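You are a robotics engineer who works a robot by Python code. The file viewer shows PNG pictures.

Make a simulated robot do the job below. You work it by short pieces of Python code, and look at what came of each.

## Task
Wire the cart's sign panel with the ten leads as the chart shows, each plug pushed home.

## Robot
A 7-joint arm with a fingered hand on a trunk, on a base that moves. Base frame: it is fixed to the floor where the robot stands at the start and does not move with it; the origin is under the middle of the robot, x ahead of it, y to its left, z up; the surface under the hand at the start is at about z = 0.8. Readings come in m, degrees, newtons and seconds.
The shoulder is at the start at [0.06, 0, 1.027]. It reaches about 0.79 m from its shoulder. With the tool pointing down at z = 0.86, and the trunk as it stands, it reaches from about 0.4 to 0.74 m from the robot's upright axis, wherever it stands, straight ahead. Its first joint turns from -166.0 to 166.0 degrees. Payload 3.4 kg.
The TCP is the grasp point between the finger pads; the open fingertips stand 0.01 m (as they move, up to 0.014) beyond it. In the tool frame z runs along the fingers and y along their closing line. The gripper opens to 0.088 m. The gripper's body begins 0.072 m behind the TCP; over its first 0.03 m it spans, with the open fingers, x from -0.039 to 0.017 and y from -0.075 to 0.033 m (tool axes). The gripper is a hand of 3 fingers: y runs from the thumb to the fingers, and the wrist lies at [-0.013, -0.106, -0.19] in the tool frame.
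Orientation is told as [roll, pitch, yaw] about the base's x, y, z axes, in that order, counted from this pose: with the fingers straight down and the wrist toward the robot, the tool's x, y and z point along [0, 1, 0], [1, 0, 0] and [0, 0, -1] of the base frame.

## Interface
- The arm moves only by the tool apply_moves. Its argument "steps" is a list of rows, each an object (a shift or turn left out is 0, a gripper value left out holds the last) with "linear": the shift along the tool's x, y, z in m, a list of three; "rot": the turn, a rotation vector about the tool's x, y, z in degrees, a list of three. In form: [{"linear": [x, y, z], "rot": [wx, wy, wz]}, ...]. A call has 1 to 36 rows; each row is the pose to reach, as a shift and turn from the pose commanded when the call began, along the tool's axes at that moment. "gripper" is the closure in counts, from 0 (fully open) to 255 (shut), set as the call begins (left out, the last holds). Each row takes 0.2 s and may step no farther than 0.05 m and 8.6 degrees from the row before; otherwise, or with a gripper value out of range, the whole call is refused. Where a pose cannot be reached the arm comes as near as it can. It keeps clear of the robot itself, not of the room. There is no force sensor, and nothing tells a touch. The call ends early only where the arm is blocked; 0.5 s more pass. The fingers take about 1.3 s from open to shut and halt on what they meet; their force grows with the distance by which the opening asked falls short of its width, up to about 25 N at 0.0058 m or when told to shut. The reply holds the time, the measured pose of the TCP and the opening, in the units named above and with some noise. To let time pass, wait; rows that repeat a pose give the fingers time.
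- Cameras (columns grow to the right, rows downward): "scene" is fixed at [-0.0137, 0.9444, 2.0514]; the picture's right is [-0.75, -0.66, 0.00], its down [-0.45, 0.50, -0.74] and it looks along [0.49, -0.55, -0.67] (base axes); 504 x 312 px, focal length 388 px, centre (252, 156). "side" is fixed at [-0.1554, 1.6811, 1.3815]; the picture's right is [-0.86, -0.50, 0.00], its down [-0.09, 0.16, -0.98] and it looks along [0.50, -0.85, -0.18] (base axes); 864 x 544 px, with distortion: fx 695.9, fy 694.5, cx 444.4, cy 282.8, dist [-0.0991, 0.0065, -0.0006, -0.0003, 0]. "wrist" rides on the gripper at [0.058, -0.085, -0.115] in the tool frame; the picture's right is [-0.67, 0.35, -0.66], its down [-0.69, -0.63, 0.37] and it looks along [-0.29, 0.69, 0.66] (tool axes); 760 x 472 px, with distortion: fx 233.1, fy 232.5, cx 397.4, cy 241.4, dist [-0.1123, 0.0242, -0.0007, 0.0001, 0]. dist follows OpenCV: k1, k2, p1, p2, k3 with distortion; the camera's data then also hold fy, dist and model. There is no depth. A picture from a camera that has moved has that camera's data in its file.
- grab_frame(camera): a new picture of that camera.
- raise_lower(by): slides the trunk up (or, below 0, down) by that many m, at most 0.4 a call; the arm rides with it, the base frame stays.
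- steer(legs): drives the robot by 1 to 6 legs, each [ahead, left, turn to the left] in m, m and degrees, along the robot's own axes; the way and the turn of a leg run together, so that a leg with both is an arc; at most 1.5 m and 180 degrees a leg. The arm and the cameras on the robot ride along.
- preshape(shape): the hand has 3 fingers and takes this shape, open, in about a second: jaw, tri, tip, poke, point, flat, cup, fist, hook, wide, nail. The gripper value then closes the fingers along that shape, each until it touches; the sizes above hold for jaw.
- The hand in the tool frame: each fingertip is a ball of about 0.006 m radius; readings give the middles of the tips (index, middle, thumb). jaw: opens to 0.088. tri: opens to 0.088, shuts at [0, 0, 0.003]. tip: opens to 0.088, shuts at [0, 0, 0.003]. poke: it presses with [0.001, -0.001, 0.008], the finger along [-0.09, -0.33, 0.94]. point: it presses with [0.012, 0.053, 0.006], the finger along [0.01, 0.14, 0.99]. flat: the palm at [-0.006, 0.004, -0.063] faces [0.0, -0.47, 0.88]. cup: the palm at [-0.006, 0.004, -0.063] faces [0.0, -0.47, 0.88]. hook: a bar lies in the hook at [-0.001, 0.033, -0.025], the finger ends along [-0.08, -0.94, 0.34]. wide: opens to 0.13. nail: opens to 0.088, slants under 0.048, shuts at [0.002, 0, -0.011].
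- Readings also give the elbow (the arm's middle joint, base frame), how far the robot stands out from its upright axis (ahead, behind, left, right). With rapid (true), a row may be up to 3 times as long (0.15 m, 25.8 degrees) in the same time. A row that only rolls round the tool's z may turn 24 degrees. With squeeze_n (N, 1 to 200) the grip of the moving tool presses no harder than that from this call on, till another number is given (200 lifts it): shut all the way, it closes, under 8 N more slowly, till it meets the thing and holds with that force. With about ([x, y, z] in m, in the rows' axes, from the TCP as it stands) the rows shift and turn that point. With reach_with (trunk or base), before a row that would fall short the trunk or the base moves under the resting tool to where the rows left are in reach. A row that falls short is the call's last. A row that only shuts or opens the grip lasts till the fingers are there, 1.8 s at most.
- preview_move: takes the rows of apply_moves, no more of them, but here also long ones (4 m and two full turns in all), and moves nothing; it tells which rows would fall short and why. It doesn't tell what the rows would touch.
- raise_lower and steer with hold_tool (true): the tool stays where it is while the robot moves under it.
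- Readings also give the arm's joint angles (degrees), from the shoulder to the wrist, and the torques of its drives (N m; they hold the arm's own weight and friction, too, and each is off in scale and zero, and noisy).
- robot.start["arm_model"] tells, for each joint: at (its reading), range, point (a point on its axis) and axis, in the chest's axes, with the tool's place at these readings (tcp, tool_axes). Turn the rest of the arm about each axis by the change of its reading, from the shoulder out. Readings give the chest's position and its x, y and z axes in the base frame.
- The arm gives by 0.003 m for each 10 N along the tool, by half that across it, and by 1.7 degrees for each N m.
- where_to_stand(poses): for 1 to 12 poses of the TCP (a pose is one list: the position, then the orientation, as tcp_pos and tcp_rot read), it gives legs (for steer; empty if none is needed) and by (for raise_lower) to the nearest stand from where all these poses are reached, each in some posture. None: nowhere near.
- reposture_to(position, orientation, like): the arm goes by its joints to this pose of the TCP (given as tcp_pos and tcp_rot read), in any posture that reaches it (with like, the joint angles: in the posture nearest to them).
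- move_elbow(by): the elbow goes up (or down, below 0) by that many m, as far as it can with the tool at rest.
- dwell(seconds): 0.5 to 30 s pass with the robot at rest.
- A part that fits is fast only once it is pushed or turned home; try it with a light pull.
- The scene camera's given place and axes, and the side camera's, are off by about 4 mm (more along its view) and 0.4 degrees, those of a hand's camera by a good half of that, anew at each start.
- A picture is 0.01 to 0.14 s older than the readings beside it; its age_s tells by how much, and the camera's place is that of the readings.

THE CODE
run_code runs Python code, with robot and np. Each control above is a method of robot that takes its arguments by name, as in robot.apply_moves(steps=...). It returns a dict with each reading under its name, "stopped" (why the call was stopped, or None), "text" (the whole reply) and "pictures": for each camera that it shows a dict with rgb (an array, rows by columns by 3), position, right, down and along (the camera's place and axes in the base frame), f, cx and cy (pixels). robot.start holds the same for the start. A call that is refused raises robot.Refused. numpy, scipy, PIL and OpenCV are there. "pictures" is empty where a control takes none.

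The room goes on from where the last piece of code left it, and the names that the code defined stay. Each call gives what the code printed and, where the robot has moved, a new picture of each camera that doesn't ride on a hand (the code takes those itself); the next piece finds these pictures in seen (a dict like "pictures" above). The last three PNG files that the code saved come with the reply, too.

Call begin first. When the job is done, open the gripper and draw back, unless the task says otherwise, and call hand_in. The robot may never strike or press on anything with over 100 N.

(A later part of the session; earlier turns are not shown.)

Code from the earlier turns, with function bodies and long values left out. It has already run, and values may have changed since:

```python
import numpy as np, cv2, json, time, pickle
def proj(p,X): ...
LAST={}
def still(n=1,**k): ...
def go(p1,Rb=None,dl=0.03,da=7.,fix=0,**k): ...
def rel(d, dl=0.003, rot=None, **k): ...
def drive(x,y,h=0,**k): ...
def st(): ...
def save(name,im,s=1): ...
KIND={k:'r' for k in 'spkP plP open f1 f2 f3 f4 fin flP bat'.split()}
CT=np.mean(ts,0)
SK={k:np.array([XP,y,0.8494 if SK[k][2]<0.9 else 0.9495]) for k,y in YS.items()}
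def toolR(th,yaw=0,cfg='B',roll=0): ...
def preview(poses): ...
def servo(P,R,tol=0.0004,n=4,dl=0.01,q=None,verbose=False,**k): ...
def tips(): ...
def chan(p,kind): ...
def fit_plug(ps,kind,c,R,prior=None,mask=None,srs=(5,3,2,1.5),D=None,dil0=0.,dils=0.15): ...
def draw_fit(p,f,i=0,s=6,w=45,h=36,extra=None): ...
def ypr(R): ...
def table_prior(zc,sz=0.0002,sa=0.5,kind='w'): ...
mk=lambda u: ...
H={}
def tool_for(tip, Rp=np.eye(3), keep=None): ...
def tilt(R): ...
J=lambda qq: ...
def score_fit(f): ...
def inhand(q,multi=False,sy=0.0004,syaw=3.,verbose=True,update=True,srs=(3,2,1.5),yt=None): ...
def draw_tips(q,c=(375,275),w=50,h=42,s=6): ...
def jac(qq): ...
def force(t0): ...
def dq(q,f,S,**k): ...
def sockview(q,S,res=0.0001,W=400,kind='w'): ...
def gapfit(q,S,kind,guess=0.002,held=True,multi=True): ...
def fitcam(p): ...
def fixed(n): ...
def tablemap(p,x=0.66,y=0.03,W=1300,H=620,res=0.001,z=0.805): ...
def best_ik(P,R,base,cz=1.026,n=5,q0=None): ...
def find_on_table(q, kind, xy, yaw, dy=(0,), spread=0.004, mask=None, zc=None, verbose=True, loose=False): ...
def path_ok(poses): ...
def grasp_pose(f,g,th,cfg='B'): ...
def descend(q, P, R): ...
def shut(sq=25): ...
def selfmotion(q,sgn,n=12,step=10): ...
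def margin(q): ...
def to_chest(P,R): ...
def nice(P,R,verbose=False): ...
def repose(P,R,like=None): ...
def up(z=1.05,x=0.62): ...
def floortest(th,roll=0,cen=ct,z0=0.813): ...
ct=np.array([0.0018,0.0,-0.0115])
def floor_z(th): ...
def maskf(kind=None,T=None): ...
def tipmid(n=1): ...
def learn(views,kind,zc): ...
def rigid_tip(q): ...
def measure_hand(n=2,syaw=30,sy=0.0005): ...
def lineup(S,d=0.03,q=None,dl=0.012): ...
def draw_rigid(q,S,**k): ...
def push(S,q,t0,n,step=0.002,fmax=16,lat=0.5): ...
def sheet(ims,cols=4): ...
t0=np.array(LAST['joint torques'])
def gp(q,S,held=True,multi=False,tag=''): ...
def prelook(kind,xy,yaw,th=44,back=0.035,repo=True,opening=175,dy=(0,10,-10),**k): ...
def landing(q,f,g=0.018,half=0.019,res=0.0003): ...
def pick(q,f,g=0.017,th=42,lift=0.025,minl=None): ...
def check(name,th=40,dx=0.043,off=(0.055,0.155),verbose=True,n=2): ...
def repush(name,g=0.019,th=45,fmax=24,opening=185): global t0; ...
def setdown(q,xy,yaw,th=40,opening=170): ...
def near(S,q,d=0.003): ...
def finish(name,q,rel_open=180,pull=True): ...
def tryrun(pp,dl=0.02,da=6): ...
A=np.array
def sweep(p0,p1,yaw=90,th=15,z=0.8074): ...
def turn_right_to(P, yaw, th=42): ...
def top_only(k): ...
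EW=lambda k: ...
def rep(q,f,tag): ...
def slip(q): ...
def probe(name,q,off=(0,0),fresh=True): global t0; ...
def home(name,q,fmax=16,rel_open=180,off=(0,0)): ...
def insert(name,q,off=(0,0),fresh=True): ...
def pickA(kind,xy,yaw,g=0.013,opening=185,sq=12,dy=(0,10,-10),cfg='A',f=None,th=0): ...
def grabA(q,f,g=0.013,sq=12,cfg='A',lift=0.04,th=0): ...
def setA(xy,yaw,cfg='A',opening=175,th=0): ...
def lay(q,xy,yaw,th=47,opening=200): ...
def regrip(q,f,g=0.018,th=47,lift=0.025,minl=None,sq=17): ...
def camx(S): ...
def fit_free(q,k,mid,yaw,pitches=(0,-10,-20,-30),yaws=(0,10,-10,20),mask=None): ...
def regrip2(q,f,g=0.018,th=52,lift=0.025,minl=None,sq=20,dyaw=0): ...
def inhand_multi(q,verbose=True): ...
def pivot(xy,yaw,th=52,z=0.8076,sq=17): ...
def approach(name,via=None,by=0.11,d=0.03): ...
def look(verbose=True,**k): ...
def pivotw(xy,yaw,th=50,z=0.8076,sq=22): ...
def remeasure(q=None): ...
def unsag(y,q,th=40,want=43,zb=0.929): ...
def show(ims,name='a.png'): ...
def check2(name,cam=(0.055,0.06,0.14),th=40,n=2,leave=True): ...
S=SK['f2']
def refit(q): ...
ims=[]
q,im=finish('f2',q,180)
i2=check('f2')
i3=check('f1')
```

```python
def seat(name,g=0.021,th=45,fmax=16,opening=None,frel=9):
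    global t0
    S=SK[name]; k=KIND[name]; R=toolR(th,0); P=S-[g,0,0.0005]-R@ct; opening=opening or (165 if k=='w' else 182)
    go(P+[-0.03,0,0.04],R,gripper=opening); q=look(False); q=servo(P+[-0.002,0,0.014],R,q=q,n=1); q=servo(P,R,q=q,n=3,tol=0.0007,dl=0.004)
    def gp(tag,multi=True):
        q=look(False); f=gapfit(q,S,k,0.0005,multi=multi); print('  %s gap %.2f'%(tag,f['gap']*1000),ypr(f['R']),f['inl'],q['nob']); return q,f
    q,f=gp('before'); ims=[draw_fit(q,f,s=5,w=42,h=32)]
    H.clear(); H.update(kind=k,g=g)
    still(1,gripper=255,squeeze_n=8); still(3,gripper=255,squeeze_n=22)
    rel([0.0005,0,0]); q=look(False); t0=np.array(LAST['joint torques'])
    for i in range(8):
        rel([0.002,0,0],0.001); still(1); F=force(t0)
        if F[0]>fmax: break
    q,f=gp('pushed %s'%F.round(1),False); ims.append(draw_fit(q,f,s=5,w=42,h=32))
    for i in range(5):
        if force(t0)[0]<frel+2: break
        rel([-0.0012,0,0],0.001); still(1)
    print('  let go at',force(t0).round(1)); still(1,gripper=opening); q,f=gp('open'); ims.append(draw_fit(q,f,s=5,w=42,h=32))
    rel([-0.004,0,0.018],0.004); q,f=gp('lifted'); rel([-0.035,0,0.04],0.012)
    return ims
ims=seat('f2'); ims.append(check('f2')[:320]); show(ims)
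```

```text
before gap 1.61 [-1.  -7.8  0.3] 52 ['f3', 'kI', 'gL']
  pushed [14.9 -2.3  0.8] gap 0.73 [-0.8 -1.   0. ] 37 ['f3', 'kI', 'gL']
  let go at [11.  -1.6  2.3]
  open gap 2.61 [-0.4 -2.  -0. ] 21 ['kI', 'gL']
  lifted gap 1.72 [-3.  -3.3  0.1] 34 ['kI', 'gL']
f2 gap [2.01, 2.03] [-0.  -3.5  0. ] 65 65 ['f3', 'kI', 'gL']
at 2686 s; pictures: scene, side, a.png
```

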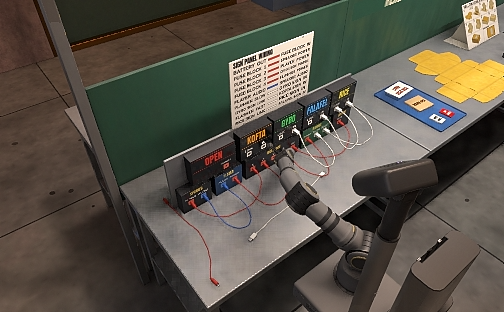

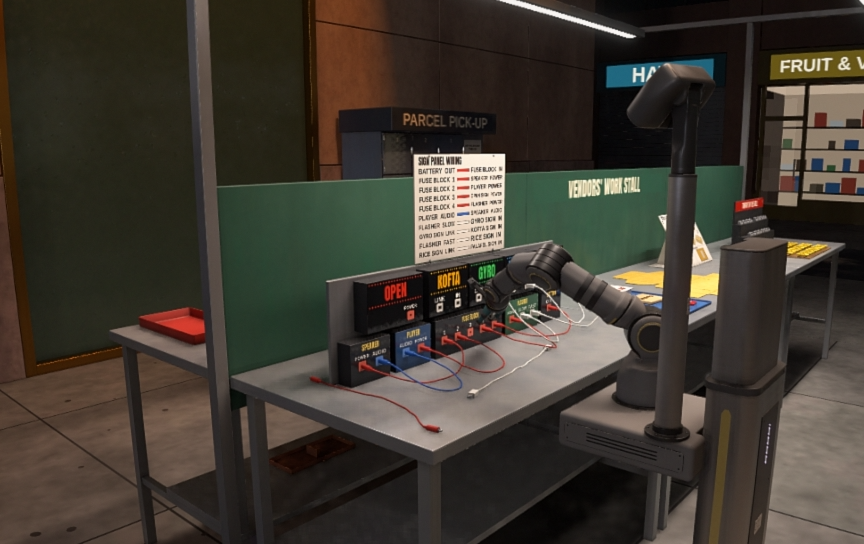

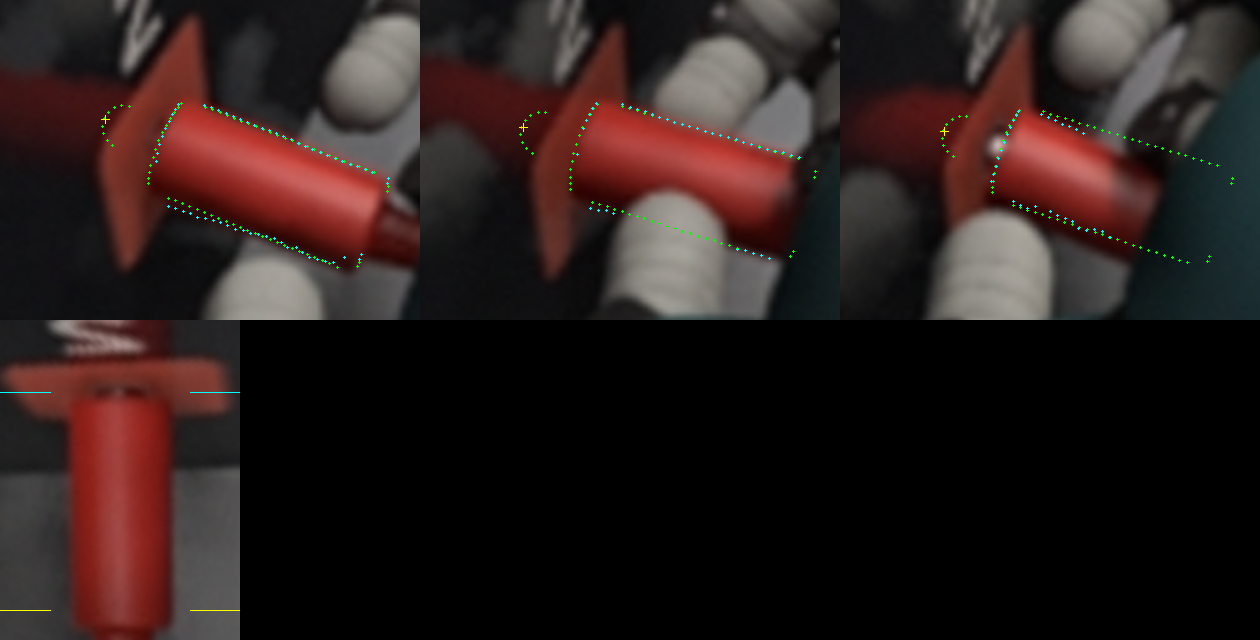

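```python
def seat(name,g=0.0225,th=33,fmax=17,opening=None,frel=3.5,verbose=True):
    global t0
    S=SK[name]; k=KIND[name]; R=toolR(th,0); P=S-[g,0,0.0003]-R@ct; opening=opening or (172 if k=='w' else 188)
    go(P+[-0.03,0,0.04],R,gripper=opening); q=look(False); q=servo(P+[-0.002,0,0.014],R,q=q,n=1); q=servo(P,R,q=q,n=3,tol=0.0007,dl=0.004)
    def gp(tag,multi=True):
        q=look(False); f=gapfit(q,S,k,0.0005,multi=multi)
        if verbose: print('  %s gap %.2f'%(tag,f['gap']*1000),ypr(f['R']),f['inl'],q['nob'],'tcp',((q['tcp']-P)*1000).round(1))
        return q,f
    q,f=gp('before'); ims=[draw_fit(q,f,s=5,w=42,h=32)]
    H.clear(); H.update(kind=k,g=g)
    still(1,gripper=255,squeeze_n=8); still(3,gripper=255,squeeze_n=25)
    rel([0.0005,0,0]); q=look(False); t0=np.array(LAST['joint torques'])
    for i in range(8):
        rel([0.002,0,0],0.001); still(1); F=force(t0); q,f=gp('push %s'%F.round(1),False)
        if F[0]>fmax: break
    ims.append(draw_fit(q,f,s=5,w=42,h=32))
    for i in range(10):
        rel([-0.0014,0,0],0.001); still(1); F=force(t0); q,f=gp('back %s'%F.round(1),False)
        if F[0]<frel: break
    still(1,gripper=opening); q,f=gp('open'); ims.append(draw_fit(q,f,s=5,w=42,h=32))
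    rel([-0.002,0,0.018],0.004); q,f=gp('lifted'); rel([-0.035,0,0.04],0.012)
    return ims
ims=seat('f2'); ims.append(check('f2')[:320]); show(ims)
```

```text
before gap 1.57 [-0.8 -4.4  0.1] 52 ['kI'] tcp [-0.6  0.1  0.5]
  push [ 3.2 -0.2  0.7] gap 1.65 [-1.3 -3.9  0.1] 44 ['kI'] tcp [-0.2 -0.1  0.5]
  push [5.9 0.2 1.2] gap 1.50 [-0.5 -3.6  0.1] 43 ['kI'] tcp [ 0.8 -1.   0.4]
  push [7.6 0.2 0.8] gap -1.48 [-2.5 -1.7  0.1] 13 [] tcp [ 0.7 -0.2 -0.1]
  push [10.9 -0.2  0.8] gap 1.77 [-1.9 -2.   0. ] 38 [] tcp [ 1.1 -0.4 -0.1]
  push [11.3  0.  -0.9] gap 1.22 [-0.2 -0.3 -0. ] 37 [] tcp [ 3.5 -1.5  0.2]
  push [13.3 -0.6 -0.4] gap 0.12 [ 0.1 -0.  -0. ] 36 ['kI'] tcp [ 5.3 -1.9  1.1]
  push [16.4 -0.1  0.5] gap -1.15 [-0.1 -0.2  0. ] 12 [] tcp [ 5.6 -1.6  0.8]
  push [15.8  0.7  0.4] gap -0.18 [ 0.3 -0.1 -0. ] 32 ['kI'] tcp [ 9.4 -1.5  1.1]
  back [11.9  0.6  0.4] gap -0.41 [-0.  -0.1 -0. ] 33 ['kI'] tcp [ 9.3 -1.5  1.1]
  back [10.4  1.3  0.1] gap -1.33 [ 0.5  0.2 -0. ] 12 [] tcp [ 7.7 -2.   1.4]
  back [5.9 0.7 1.3] gap -0.29 [-0.1 -0.1 -0. ] 32 ['kI'] tcp [ 8.1 -1.   1.2]
  back [ 3.   1.7 -0.8] gap -0.25 [-0.4 -0.2 -0. ] 30 ['kI'] tcp [ 7.9 -1.   1.1]
  open gap 1.19 [-2.7 -4.6  0.2] 32 ['kI'] tcp [ 8.9 -0.1  2.3]
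  lifted gap 1.09 [-1.1 -2.1  0. ] 36 ['kL', 'kI'] tcp [ 7.9 -0.4 17.3]
f2 gap [1.49, 1.41] [ 0.8 -4.5 -0. ] 64 64 ['f3', 'kI', 'gL']
at 2722 s; pictures: scene, side, a.png
```

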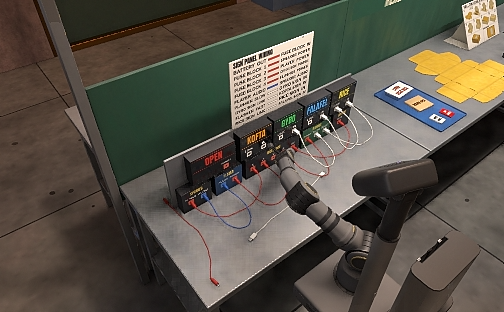

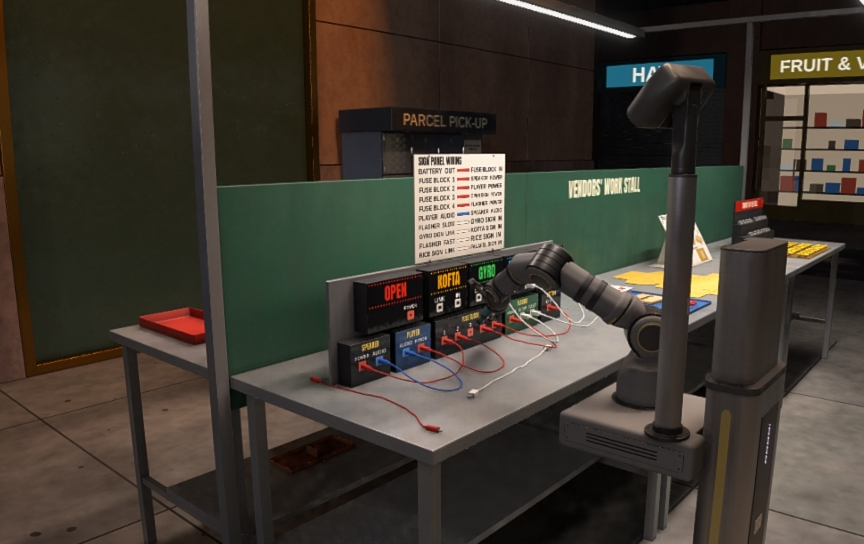

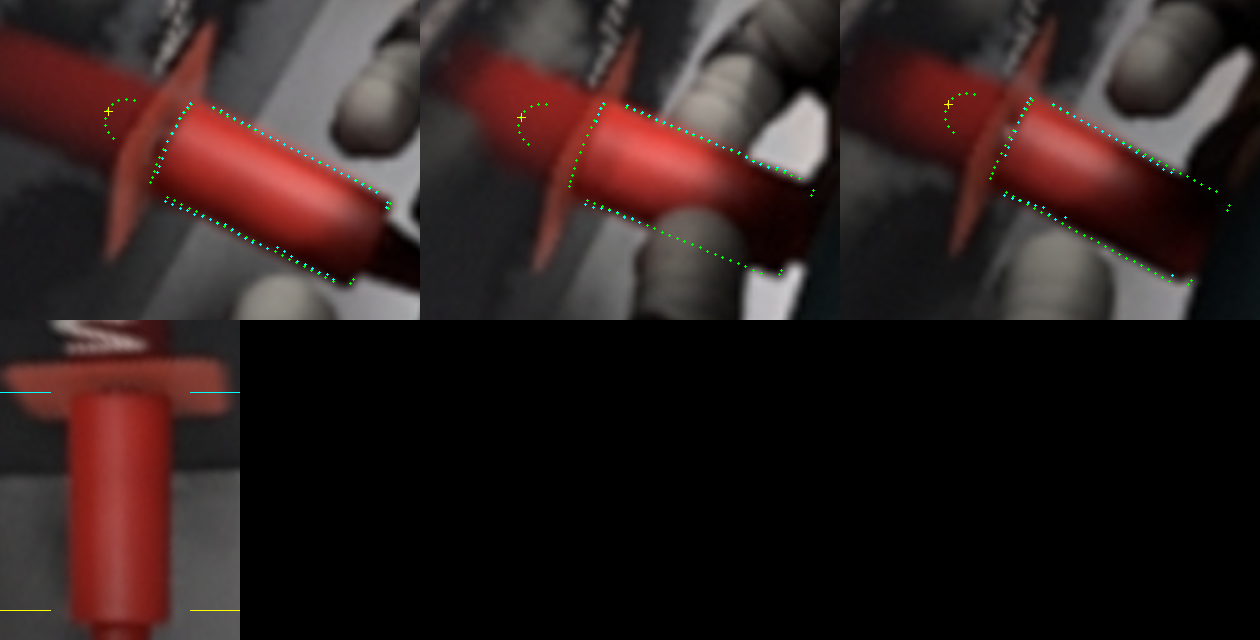

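```python
src='''
def letgo(name,back=0.017,opening=None,gp=None):
    k=KIND[name]; opening=opening or (172 if k=='w' else 188)
    still(3,gripper=255,squeeze_n=2)
    if gp: gp('relaxed %s'%tips()[[0,1,2]].ravel().round(4))
    rel([-back,0,0.001],0.002)
    if gp: gp('slid %s'%tips()[[0,1,2]].ravel().round(4))
    still(1,gripper=opening); rel([-0.003,0,0.02],0.004)
def seat(name,g=0.023,th=36,fmax=15,opening=None,frel=3.5,verbose=True,yaw=0):
    global t0
    S=SK[name]; k=KIND[name]; R=toolR(th,yaw); P=S-[g,0,0.0003]-R@ct; opening=opening or (172 if k=='w' else 188); ims=[]
    go(P+[-0.03,0,0.04],R,gripper=opening); q=look(False); q=servo(P+[-0.002,0,0.014],R,q=q,n=1); q=servo(P,R,q=q,n=3,tol=0.0007,dl=0.004)
    def gp(tag,multi=True,keep=True):
        q=look(False); f=gapfit(q,S,k,0.0005,multi=multi)
        if verbose: print('  %s gap %.2f'%(tag,f['gap']*1000),ypr(f['R']),f['inl'],q['nob'],'tcp',((q['tcp']-P)*1000).round(1))
        if keep: ims.append(draw_fit(q,f,s=5,w=42,h=32))
        return q,f
    gp('before')
    H.clear(); H.update(kind=k,g=g)
    still(1,gripper=255,squeeze_n=8); still(3,gripper=255,squeeze_n=25)
    rel([0.0005,0,0]); q=look(False); t0=np.array(LAST['joint torques']); log=[]
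    for i in range(9):
        rel([0.002,0,0],0.001); still(1); F=force(t0); log.append(round(F[0]))
        if F[0]>fmax: break
    gp('push %s'%log,False)
    for i in range(10):
        rel([-0.0014,0,0],0.001); still(1); F=force(t0)
        if F[0]<frel: break
    letgo(name,opening=opening,gp=gp); gp('lifted',keep=False); rel([-0.02,0,0.04],0.012)
    return ims
'''
open('lib26.py','w').write(src); exec(src)
ims=seat('f2'); ims.append(check('f2')[:320]); show(ims)
```

```text
before gap 1.04 [-2.  -4.4  0.1] 50 ['kI', 'gL'] tcp [ 0.4  0.1 -0.6]
  push [5, 7, 12, 15, 14, 16] gap 0.66 [ 0.2 -1.2  0. ] 38 ['kI'] tcp [ 5.2 -0.4  0.6]
  relaxed [ 0.0034  0.0086 -0.0094 -0.0072 -0.0018 -0.0469  0.0004 -0.0133 -0.012 ] gap 0.17 [-1.7 -2.8  0.1] 39 ['kI'] tcp [ 3.8 -1.3  0.7]
  slid [ 0.0022  0.0068 -0.01   -0.0065 -0.0027 -0.0446  0.0019 -0.011  -0.0114] gap 0.62 [-2.  -2.3  0.1] 49 ['f3', 'kI', 'gL'] tcp [-11.5   0.7  -0. ]
  lifted gap 0.56 [-0.1 -1.8  0. ] 48 ['kI', 'gL'] tcp [-14.7   0.4  20.6]
f2 gap [0.67, 0.79] [ 0.1 -2.5 -0. ] 60 59 ['f3', 'kI', 'gL']
at 2759 s; pictures: scene, side, a.png
```

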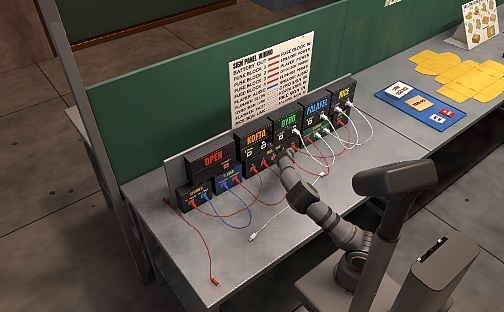

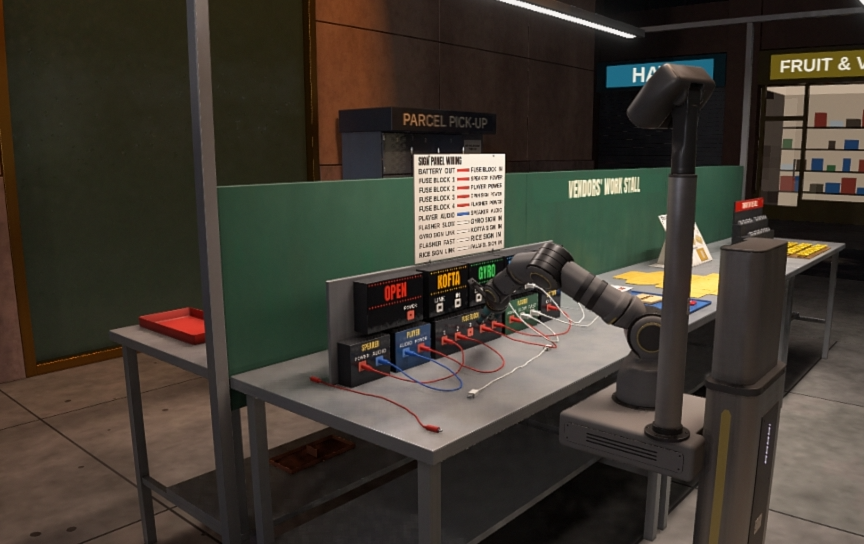

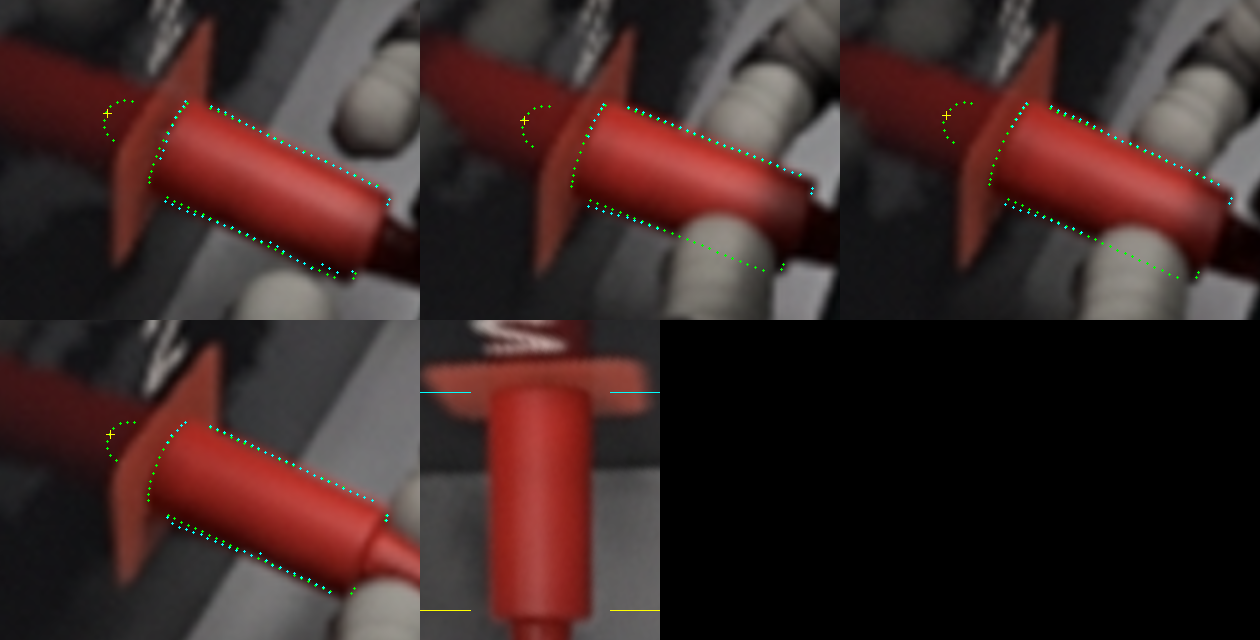

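```python
ims=seat('f1',fmax=18); ims.append(check('f1')[:320]); show(ims)
```

```text
before gap 1.03 [-2.6 -4.   0.2] 55 ['kL', 'kI'] tcp [-0.3  0.3  0. ]
  push [4, 6, 8, 11, 16, 17, 17, 18, 19] gap -0.51 [-0.1 -0.1 -0. ] 33 ['kL'] tcp [11.7 -2.  -2.1]
  relaxed [ 0.0041  0.0078 -0.0101 -0.0062 -0.0033 -0.0485  0.     -0.0132 -0.0119] gap 0.18 [-2.5 -1.6  0. ] 35 ['kL'] tcp [ 8.8 -0.5 -0.6]
  slid [ 0.0036  0.0067 -0.0112 -0.0075 -0.003  -0.0446  0.0002 -0.013  -0.0113] gap 0.13 [-1.7 -0.8  0. ] 49 ['kL', 'kI'] tcp [-6.4 -0.4 -0. ]
  lifted gap 0.31 [-1.6 -1.   0. ] 44 ['kL', 'kI'] tcp [-9.6  0.4 20.1]
f1 gap [-0.02, -0.1] [-3.  -0.3  0. ] 55 55 ['kL', 'kI', 'gL']
at 2799 s; pictures: scene, side, a.png
```

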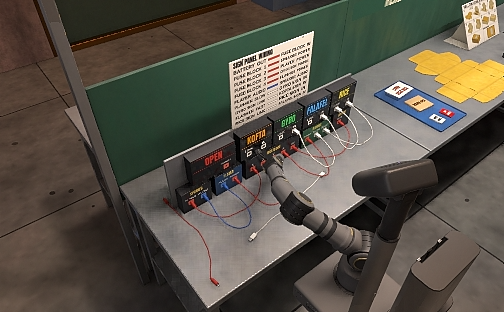

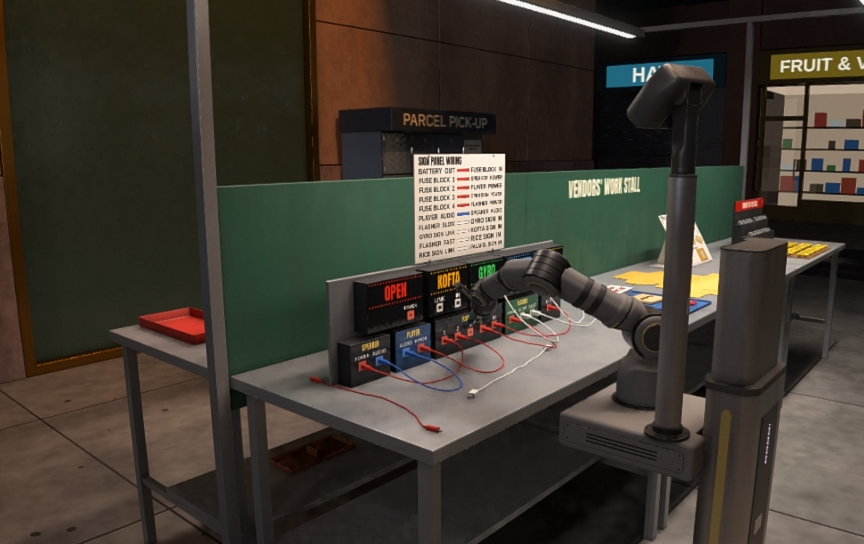

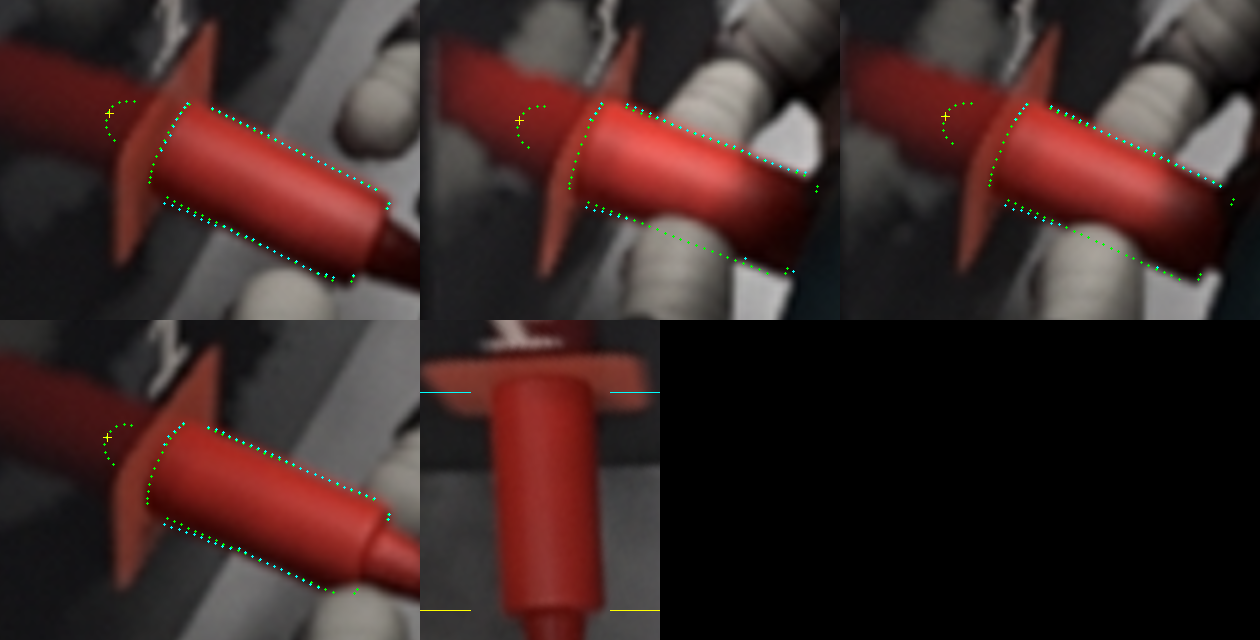

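```python
out=[]
ims=seat('f2',fmax=17.5,verbose=False); out+=[ims[-1],check('f2')[:320]]
go((0.68,0.03,0.93),toolR(38,0)); drive(0.11,0.09,hold_tool=True); st()
ims=seat('f4',fmax=17.5); out+=[ims[1],ims[-1]]
q,f,im=check2('f4',cam=(0.05,0.075,0.15)); out.append(im); show(out); save('b.png',q['rgb'],1.3)
```

```text
f2 gap [0.57, 0.57] [-0.  -1.6 -0. ] 56 56 ['f3', 'kI', 'gL']
t 2842.9 tcpT [0.6788 0.0303 0.9299] rpyT [ 38.    0.3 -90.5] w 0.0232 q [-66.1, 47.2, -76.7, 106.4, 7.7, 27.2, 106.4] base [ 0.108  0.09  -0.35 ] chestz 0.9886
  before gap 0.53 [-2.4 -3.8  0.1] 48 ['f3', 'gL'] tcp [ 0.1  0.4 -0.3]
  push [1, 5, 10, 12, 15, 18] gap 0.06 [ 0.   0.5 -0. ] 36 ['f3', 'gL'] tcp [ 6.1 -1.4  0.8]
  relaxed [ 0.0024  0.0092 -0.0087 -0.0072 -0.0028 -0.0477 -0.0006 -0.012  -0.0123] gap 1.50 [-1.2 -3.   0. ] 39 [] tcp [ 3.1 -0.1 -1. ]
  slid [ 0.0029  0.0074 -0.012  -0.0073 -0.0032 -0.0441  0.0015 -0.0114 -0.0116] gap 0.05 [-0.7 -1.2  0. ] 51 ['f3', 'gL'] tcp [-11.4   0.2   0.9]
  lifted gap 0.19 [ 0.1 -1.6  0. ] 47 ['f3', 'gL'] tcp [-14.   -0.8  20.2]
f4 t 2876 gap [0.41, 0.22] [-1.6 -0.2  0. ] 29 29 ['f3', 'gL']
at 2878 s; pictures: scene, side, a.png, b.png
```

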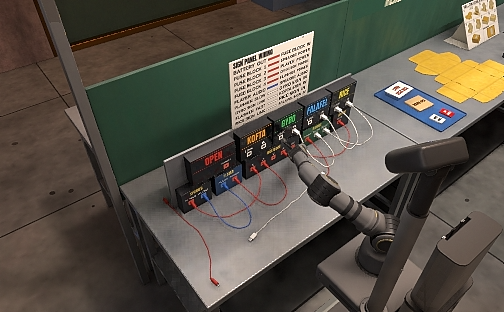

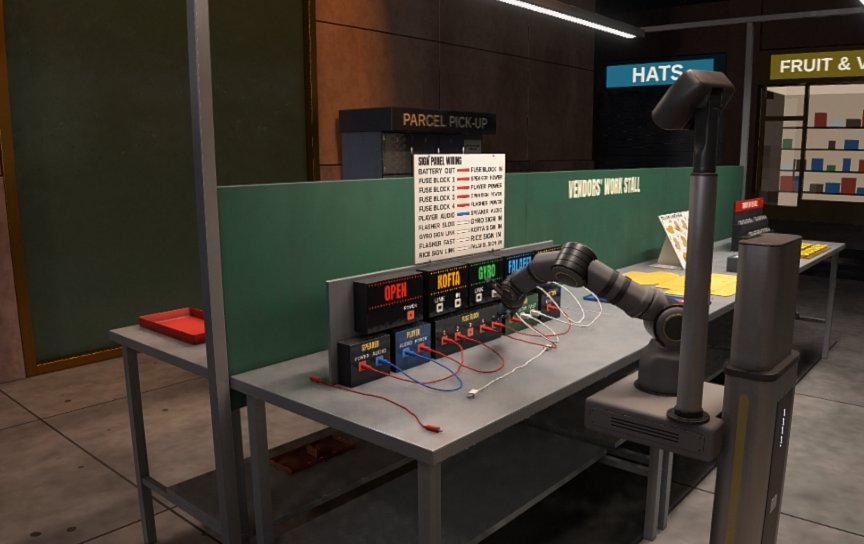

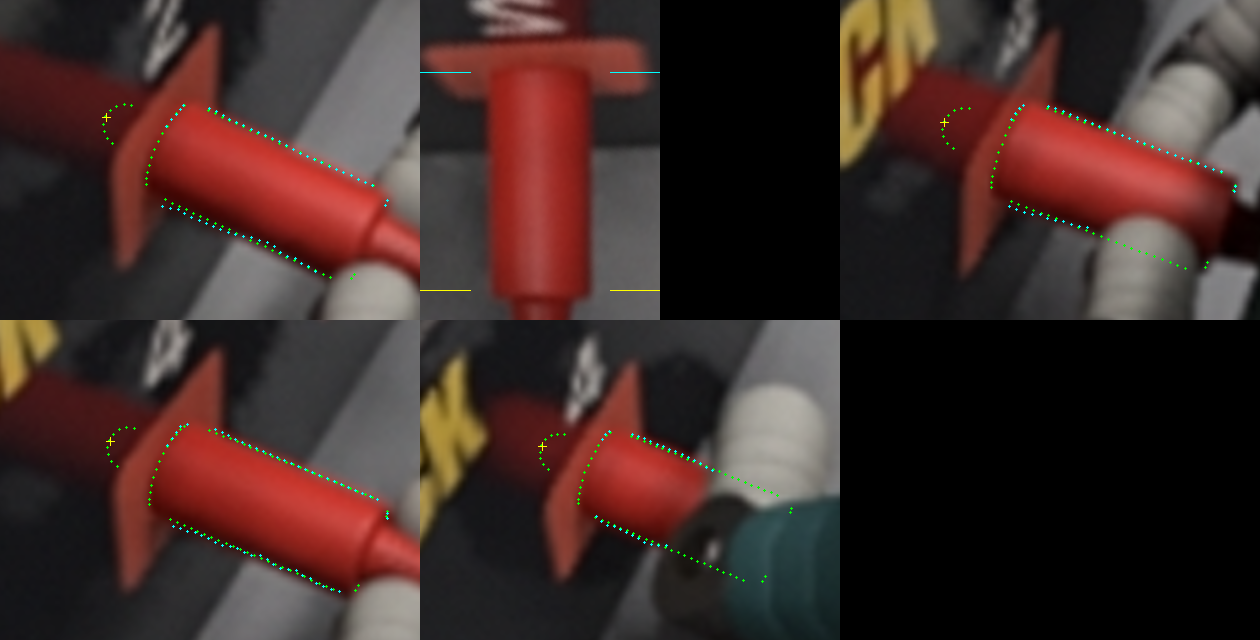

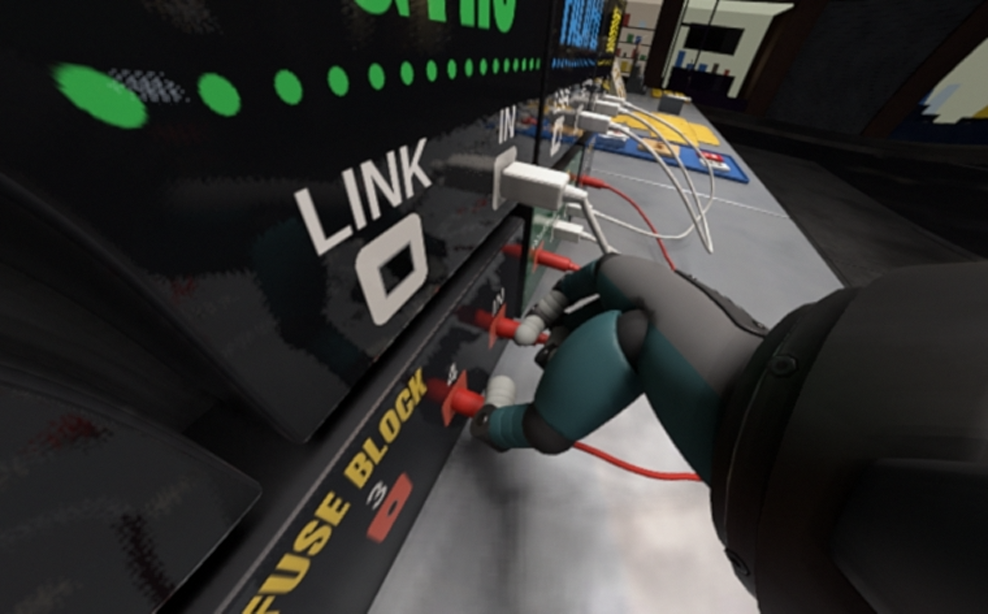

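```python
src=open('lib26.py').read().replace("verbose=True,yaw=0):","verbose=True,yaw=0,roll=0,pre=(-0.03,0,0.04),post=(-0.02,0,0.04)):").replace("R=toolR(th,yaw);","R=toolR(th,yaw,'B',roll); U=Rx(roll);")
src=src.replace("go(P+[-0.03,0,0.04],R,gripper=opening); q=look(False); q=servo(P+[-0.002,0,0.014],R,q=q,n=1)","go(P+A(pre),R,gripper=opening,dl=0.015); q=look(False); q=servo(P+U@[-0.002,0,0.014],R,q=q,n=1)")
src=src.replace("letgo(name,opening=opening,gp=gp); gp('lifted',keep=False); rel([-0.02,0,0.04],0.012)","letgo(name,opening=opening,gp=gp,U=U); gp('lifted',keep=False); rel(post,0.012)")
src=src.replace("def letgo(name,back=0.017,opening=None,gp=None):","def letgo(name,back=0.017,opening=None,gp=None,U=np.eye(3)):").replace("rel([-0.003,0,0.02],0.004)","rel(U@[-0.003,0,0.02],0.004)")
open('lib26.py','w').write(src); exec(src)
S=SK['fin']; R=toolR(36,0,'B',-25); P=S-[0.023,0,0]-R@ct; print('camera',P+R@CT)
drive(0.11,0.05,hold_tool=True)
ok=tryrun([(P+[-0.01,0.06,0.04],R),(P+[-0.005,0.018,0.028],R)],dl=0.01); q=look(); st(); save('b.png',q['rgb'],1.3)
pd=fixed('side'); u=proj(pd,A([0.72,-0.06,0.9])).astype(int); save('a.png',pd['rgb'][u[1]-60:u[1]+50,u[0]-80:u[0]+80],6)
```

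```text
camera [0.7625 0.0453 0.9179]
loc ['gL'] rms 0.00 dP [0.3 0.2 0.1] dR [-0. -0.  0.]
t 2882.1 tcpT [ 0.779  -0.0671  0.8685] rpyT [ 35.9 -25.1 -90. ] w 0.0236 q [-45.3, 82.5, -75.4, 76.4, 6.5, 30.7, 115.5] base [ 0.109  0.047 -0.15 ] chestz 0.989
at 2882 s; pictures: scene, side, b.png, a.png
```

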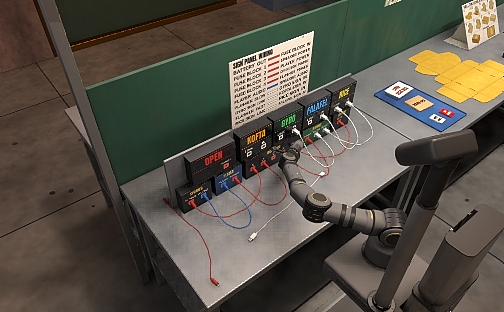

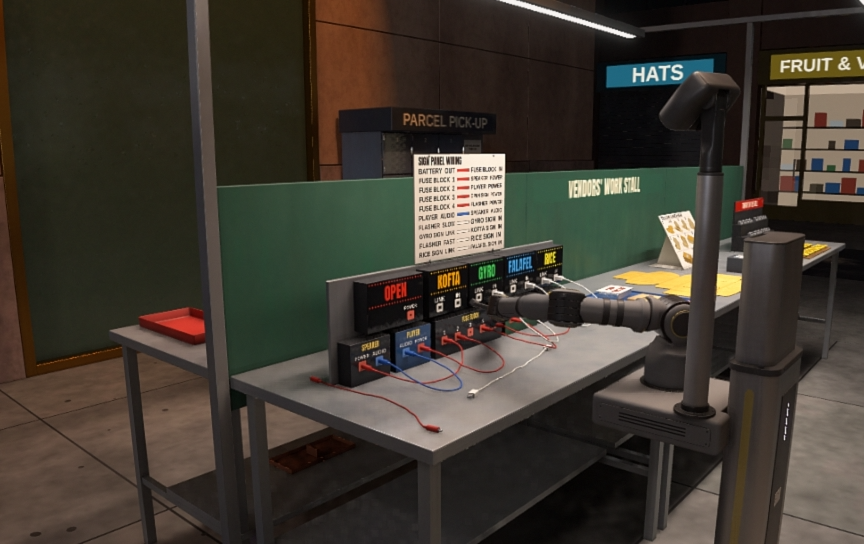

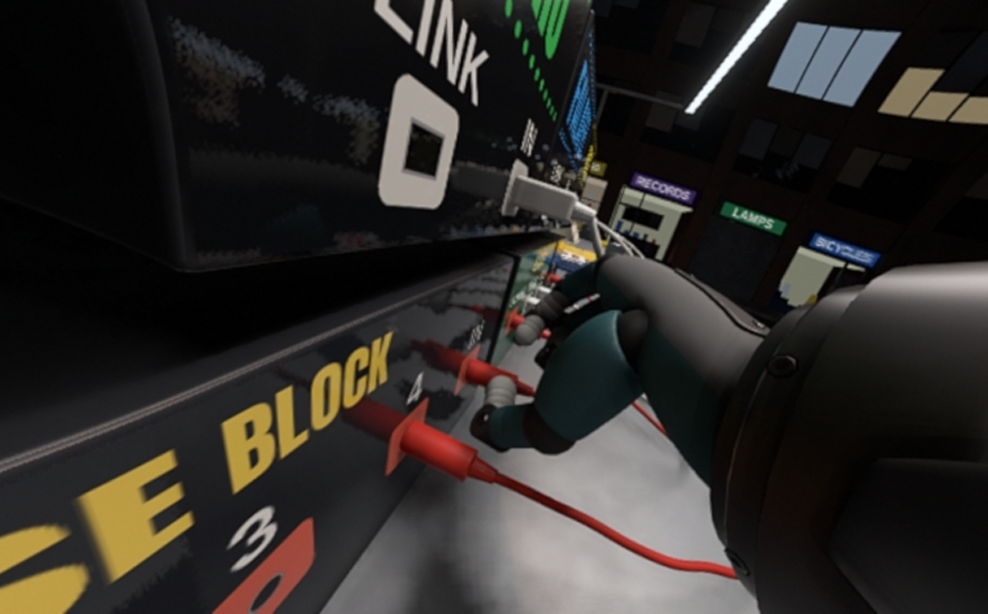

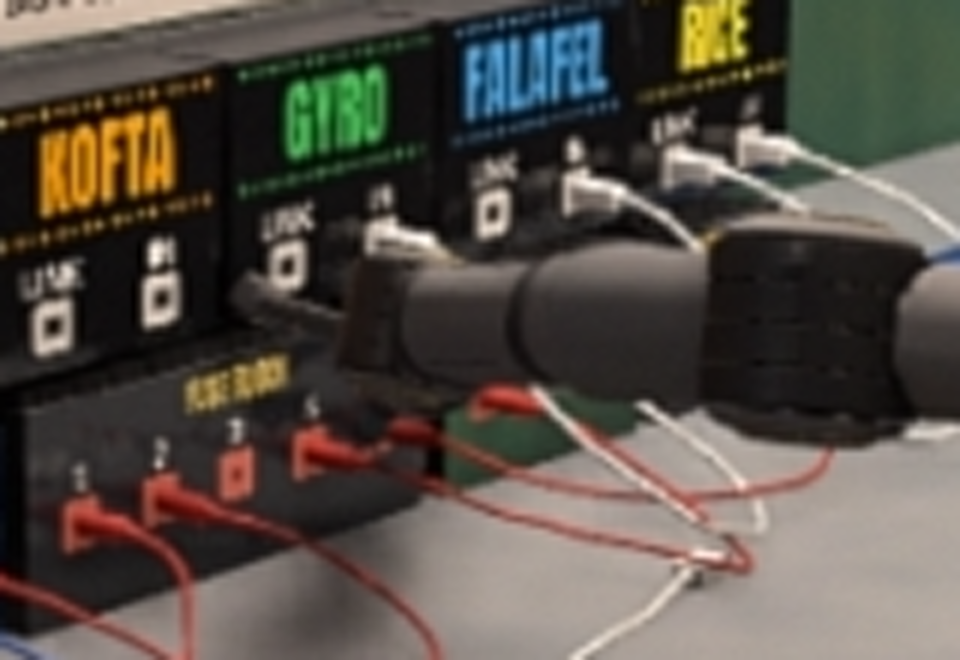

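```python
ims=seat('fin',roll=-25,fmax=17.5,pre=(-0.005,0.012,0.024),post=(-0.02,0.05,0.03)); show(ims); st()
```

```text
before gap 2.27 [ 2.2 -4.8 -0.2] 57 [] tcp [-0.7 -0.6 -0.1]
  push [3, 5, 8, 11, 13, 15, 17, 16, 16] gap -1.25 [1.1 0.8 0. ] 11 [] tcp [10.2 -1.4  0.1]
  relaxed [ 0.003   0.0084 -0.0095 -0.0073 -0.003  -0.0469 -0.001  -0.0117 -0.0117] gap -0.26 [-1.1 -1.6  0. ] 27 [] tcp [10.5 -0.   2.2]
  slid [ 0.0021  0.0079 -0.0086 -0.0068 -0.0031 -0.0428  0.0008 -0.0132 -0.0104] gap -0.11 [-1.5 -0.5  0. ] 47 [] tcp [-3.9  0.2  0.2]
  lifted gap -0.02 [-0.9 -1.3  0. ] 43 ['gL'] tcp [-8.1  9.2 18.9]
t 2916.3 tcpT [ 0.7553 -0.0264  0.8893] rpyT [ 36.2 -24.8 -90. ] w 0.0234 q [-54.7, 79.2, -77.3, 83.9, 6.3, 32.9, 115.2] base [ 0.109  0.047 -0.15 ] chestz 0.9898
at 2916 s; pictures: scene, side, a.png
```

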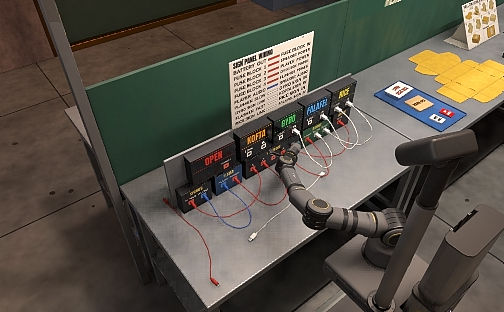

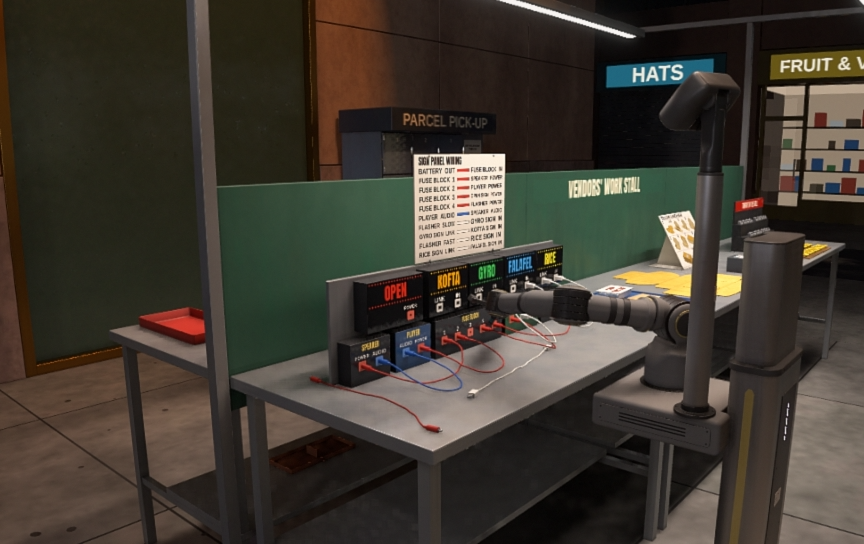

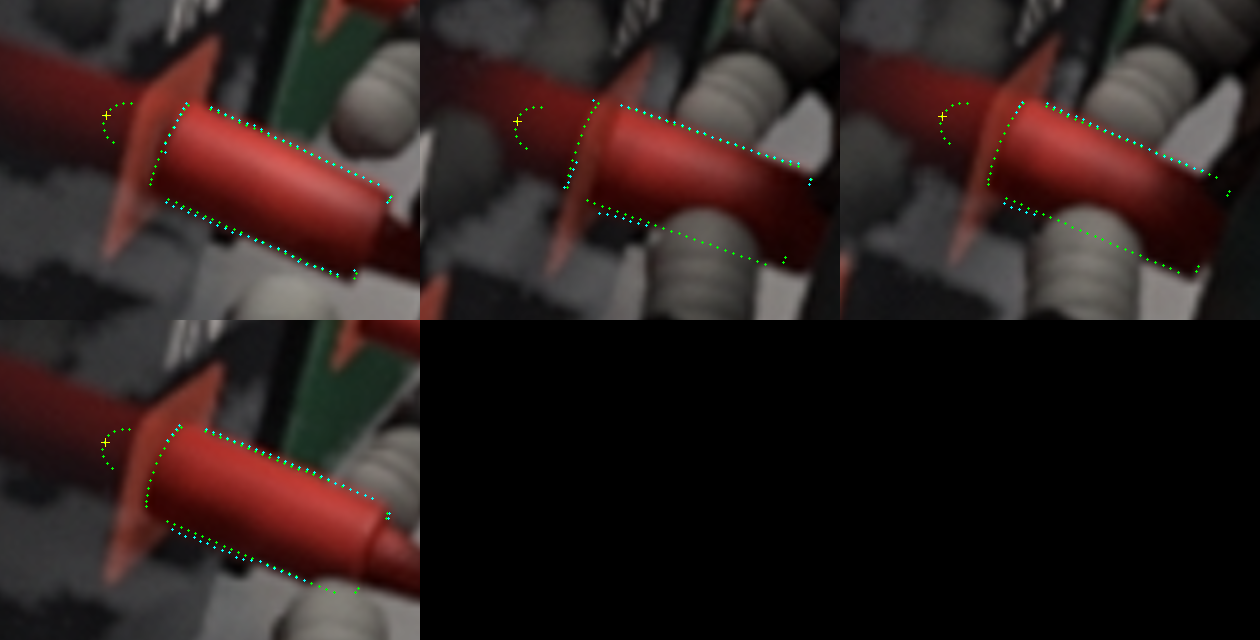

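```python
ok=tryrun([(A((0.66,0.0,0.95)),toolR(38,0,'B',-10)),(A((0.62,-0.05,1.02)),toolR(38,0))],dl=0.02); drive(0.11,-0.07)
S=SK['flP']; R=toolR(37,0,'B',18); P=S-[0.023,0,0]-R@ct; print('camera',P+R@CT)
ok=tryrun([(P+[-0.11,-0.012,0.12],R),(P+[-0.04,-0.012,0.055],R),(P+[-0.012,-0.008,0.028],R)],dl=0.012); q=look(); st(); save('b.png',q['rgb'],1.3)
pd=fixed('side'); u=proj(pd,A([0.72,-0.16,0.9])).astype(int); save('a.png',pd['rgb'][u[1]-60:u[1]+50,u[0]-80:u[0]+80],6)
```

```text
camera [ 0.7605 -0.1304  0.9854]
loc ['faL'] rms 0.00 dP [ 0.6 -0.3  0.6] dR [-0.01 -0.01  0.  ]
t 2926.8 tcpT [ 0.7735 -0.1821  0.866 ] rpyT [ 37.2  18.2 -89.9] w 0.0234 q [-24.9, 51.5, -48.8, 79.2, 28.8, 30.3, 86.9] base [ 0.107 -0.074 -0.05 ] chestz 0.9887
at 2927 s; pictures: scene, side, b.png, a.png
```

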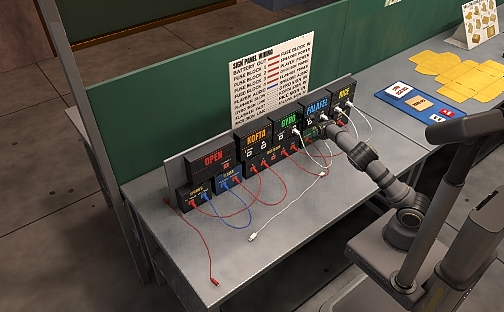

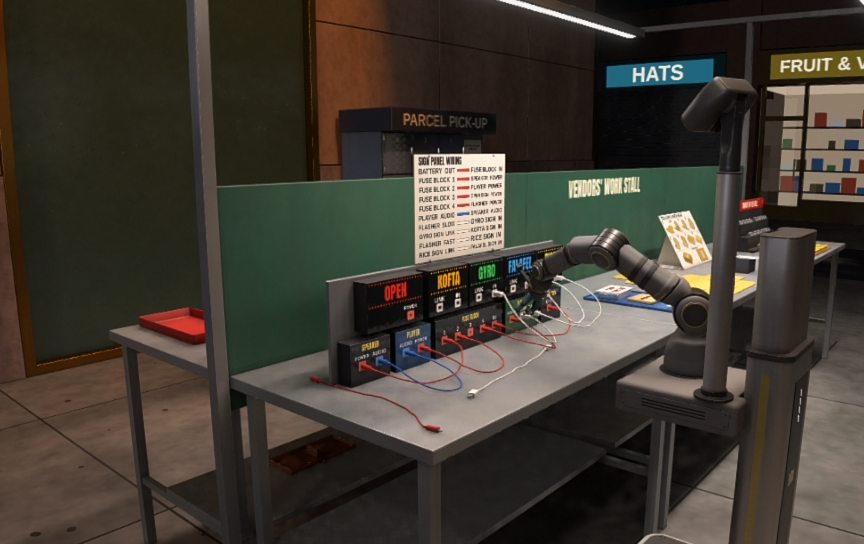

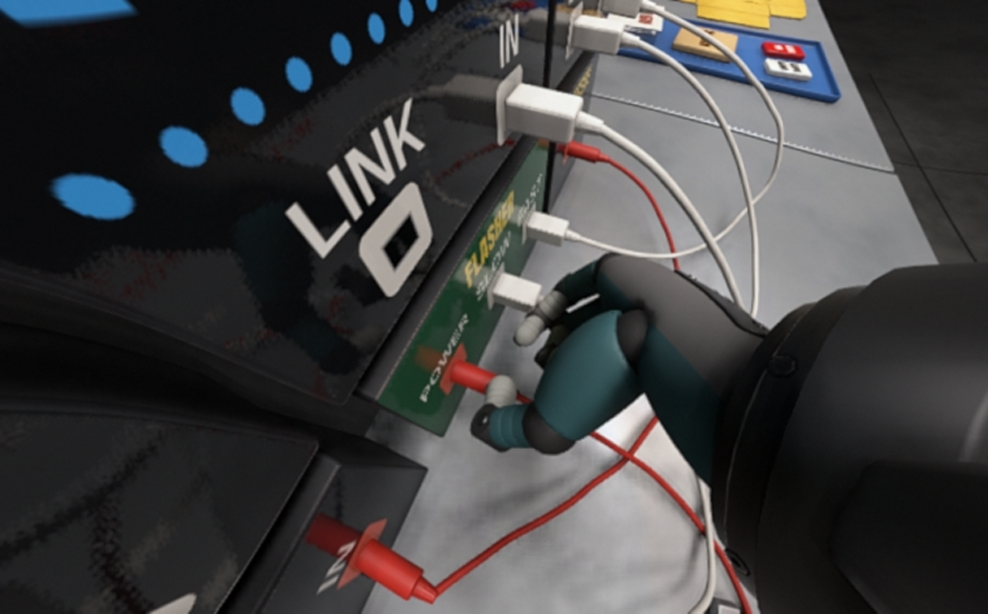

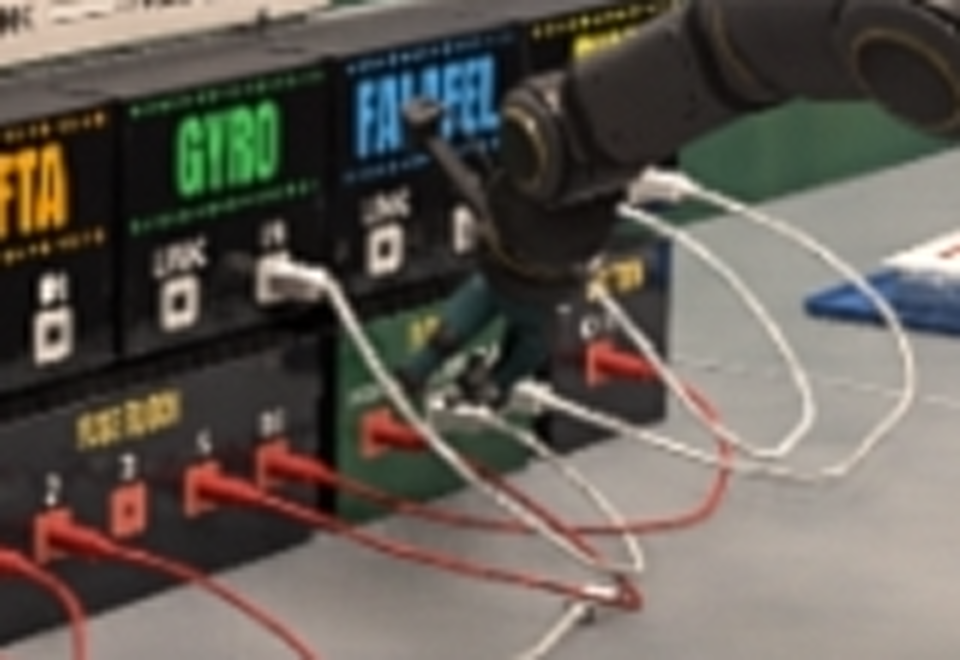

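```python
ims=seat('flP',th=37,roll=12,fmax=17.5,opening=192,pre=(-0.008,-0.005,0.024),post=(-0.03,-0.008,0.04)); show(ims); st()
```

```text
before gap 1.03 [-3.7 -3.7  0.2] 52 ['faL'] tcp [ 0.1  0.9 -0.3]
  push [5, 7, 10, 14, 17, 18] gap 0.38 [-0.6 -0.9  0. ] 41 ['faL'] tcp [ 5.3 -0.4  0.1]
  relaxed [ 0.0033  0.0087 -0.0099 -0.007  -0.0021 -0.0476  0.0008 -0.0128 -0.0127] gap 0.47 [-3.6 -1.7  0.1] 42 ['faL'] tcp [2.8 0.4 0.1]
  slid [ 0.0027  0.0065 -0.0092 -0.0074 -0.0035 -0.0433  0.0018 -0.0113 -0.0123] gap -0.19 [-1.9 -1.4  0. ] 52 ['faL'] tcp [-12.3   1.3  -0.3]
  lifted gap 0.14 [-2. -1.  0.] 53 ['faL'] tcp [-16.2  -3.3  19.2]
t 2959.7 tcpT [ 0.7365 -0.1843  0.8973] rpyT [ 37.1  11.8 -89.9] w 0.0223 q [-36.3, 45.5, -58.1, 91.2, 22.6, 27.2, 88.6] base [ 0.107 -0.074 -0.05 ] chestz 0.9878
at 2960 s; pictures: scene, side, a.png
```

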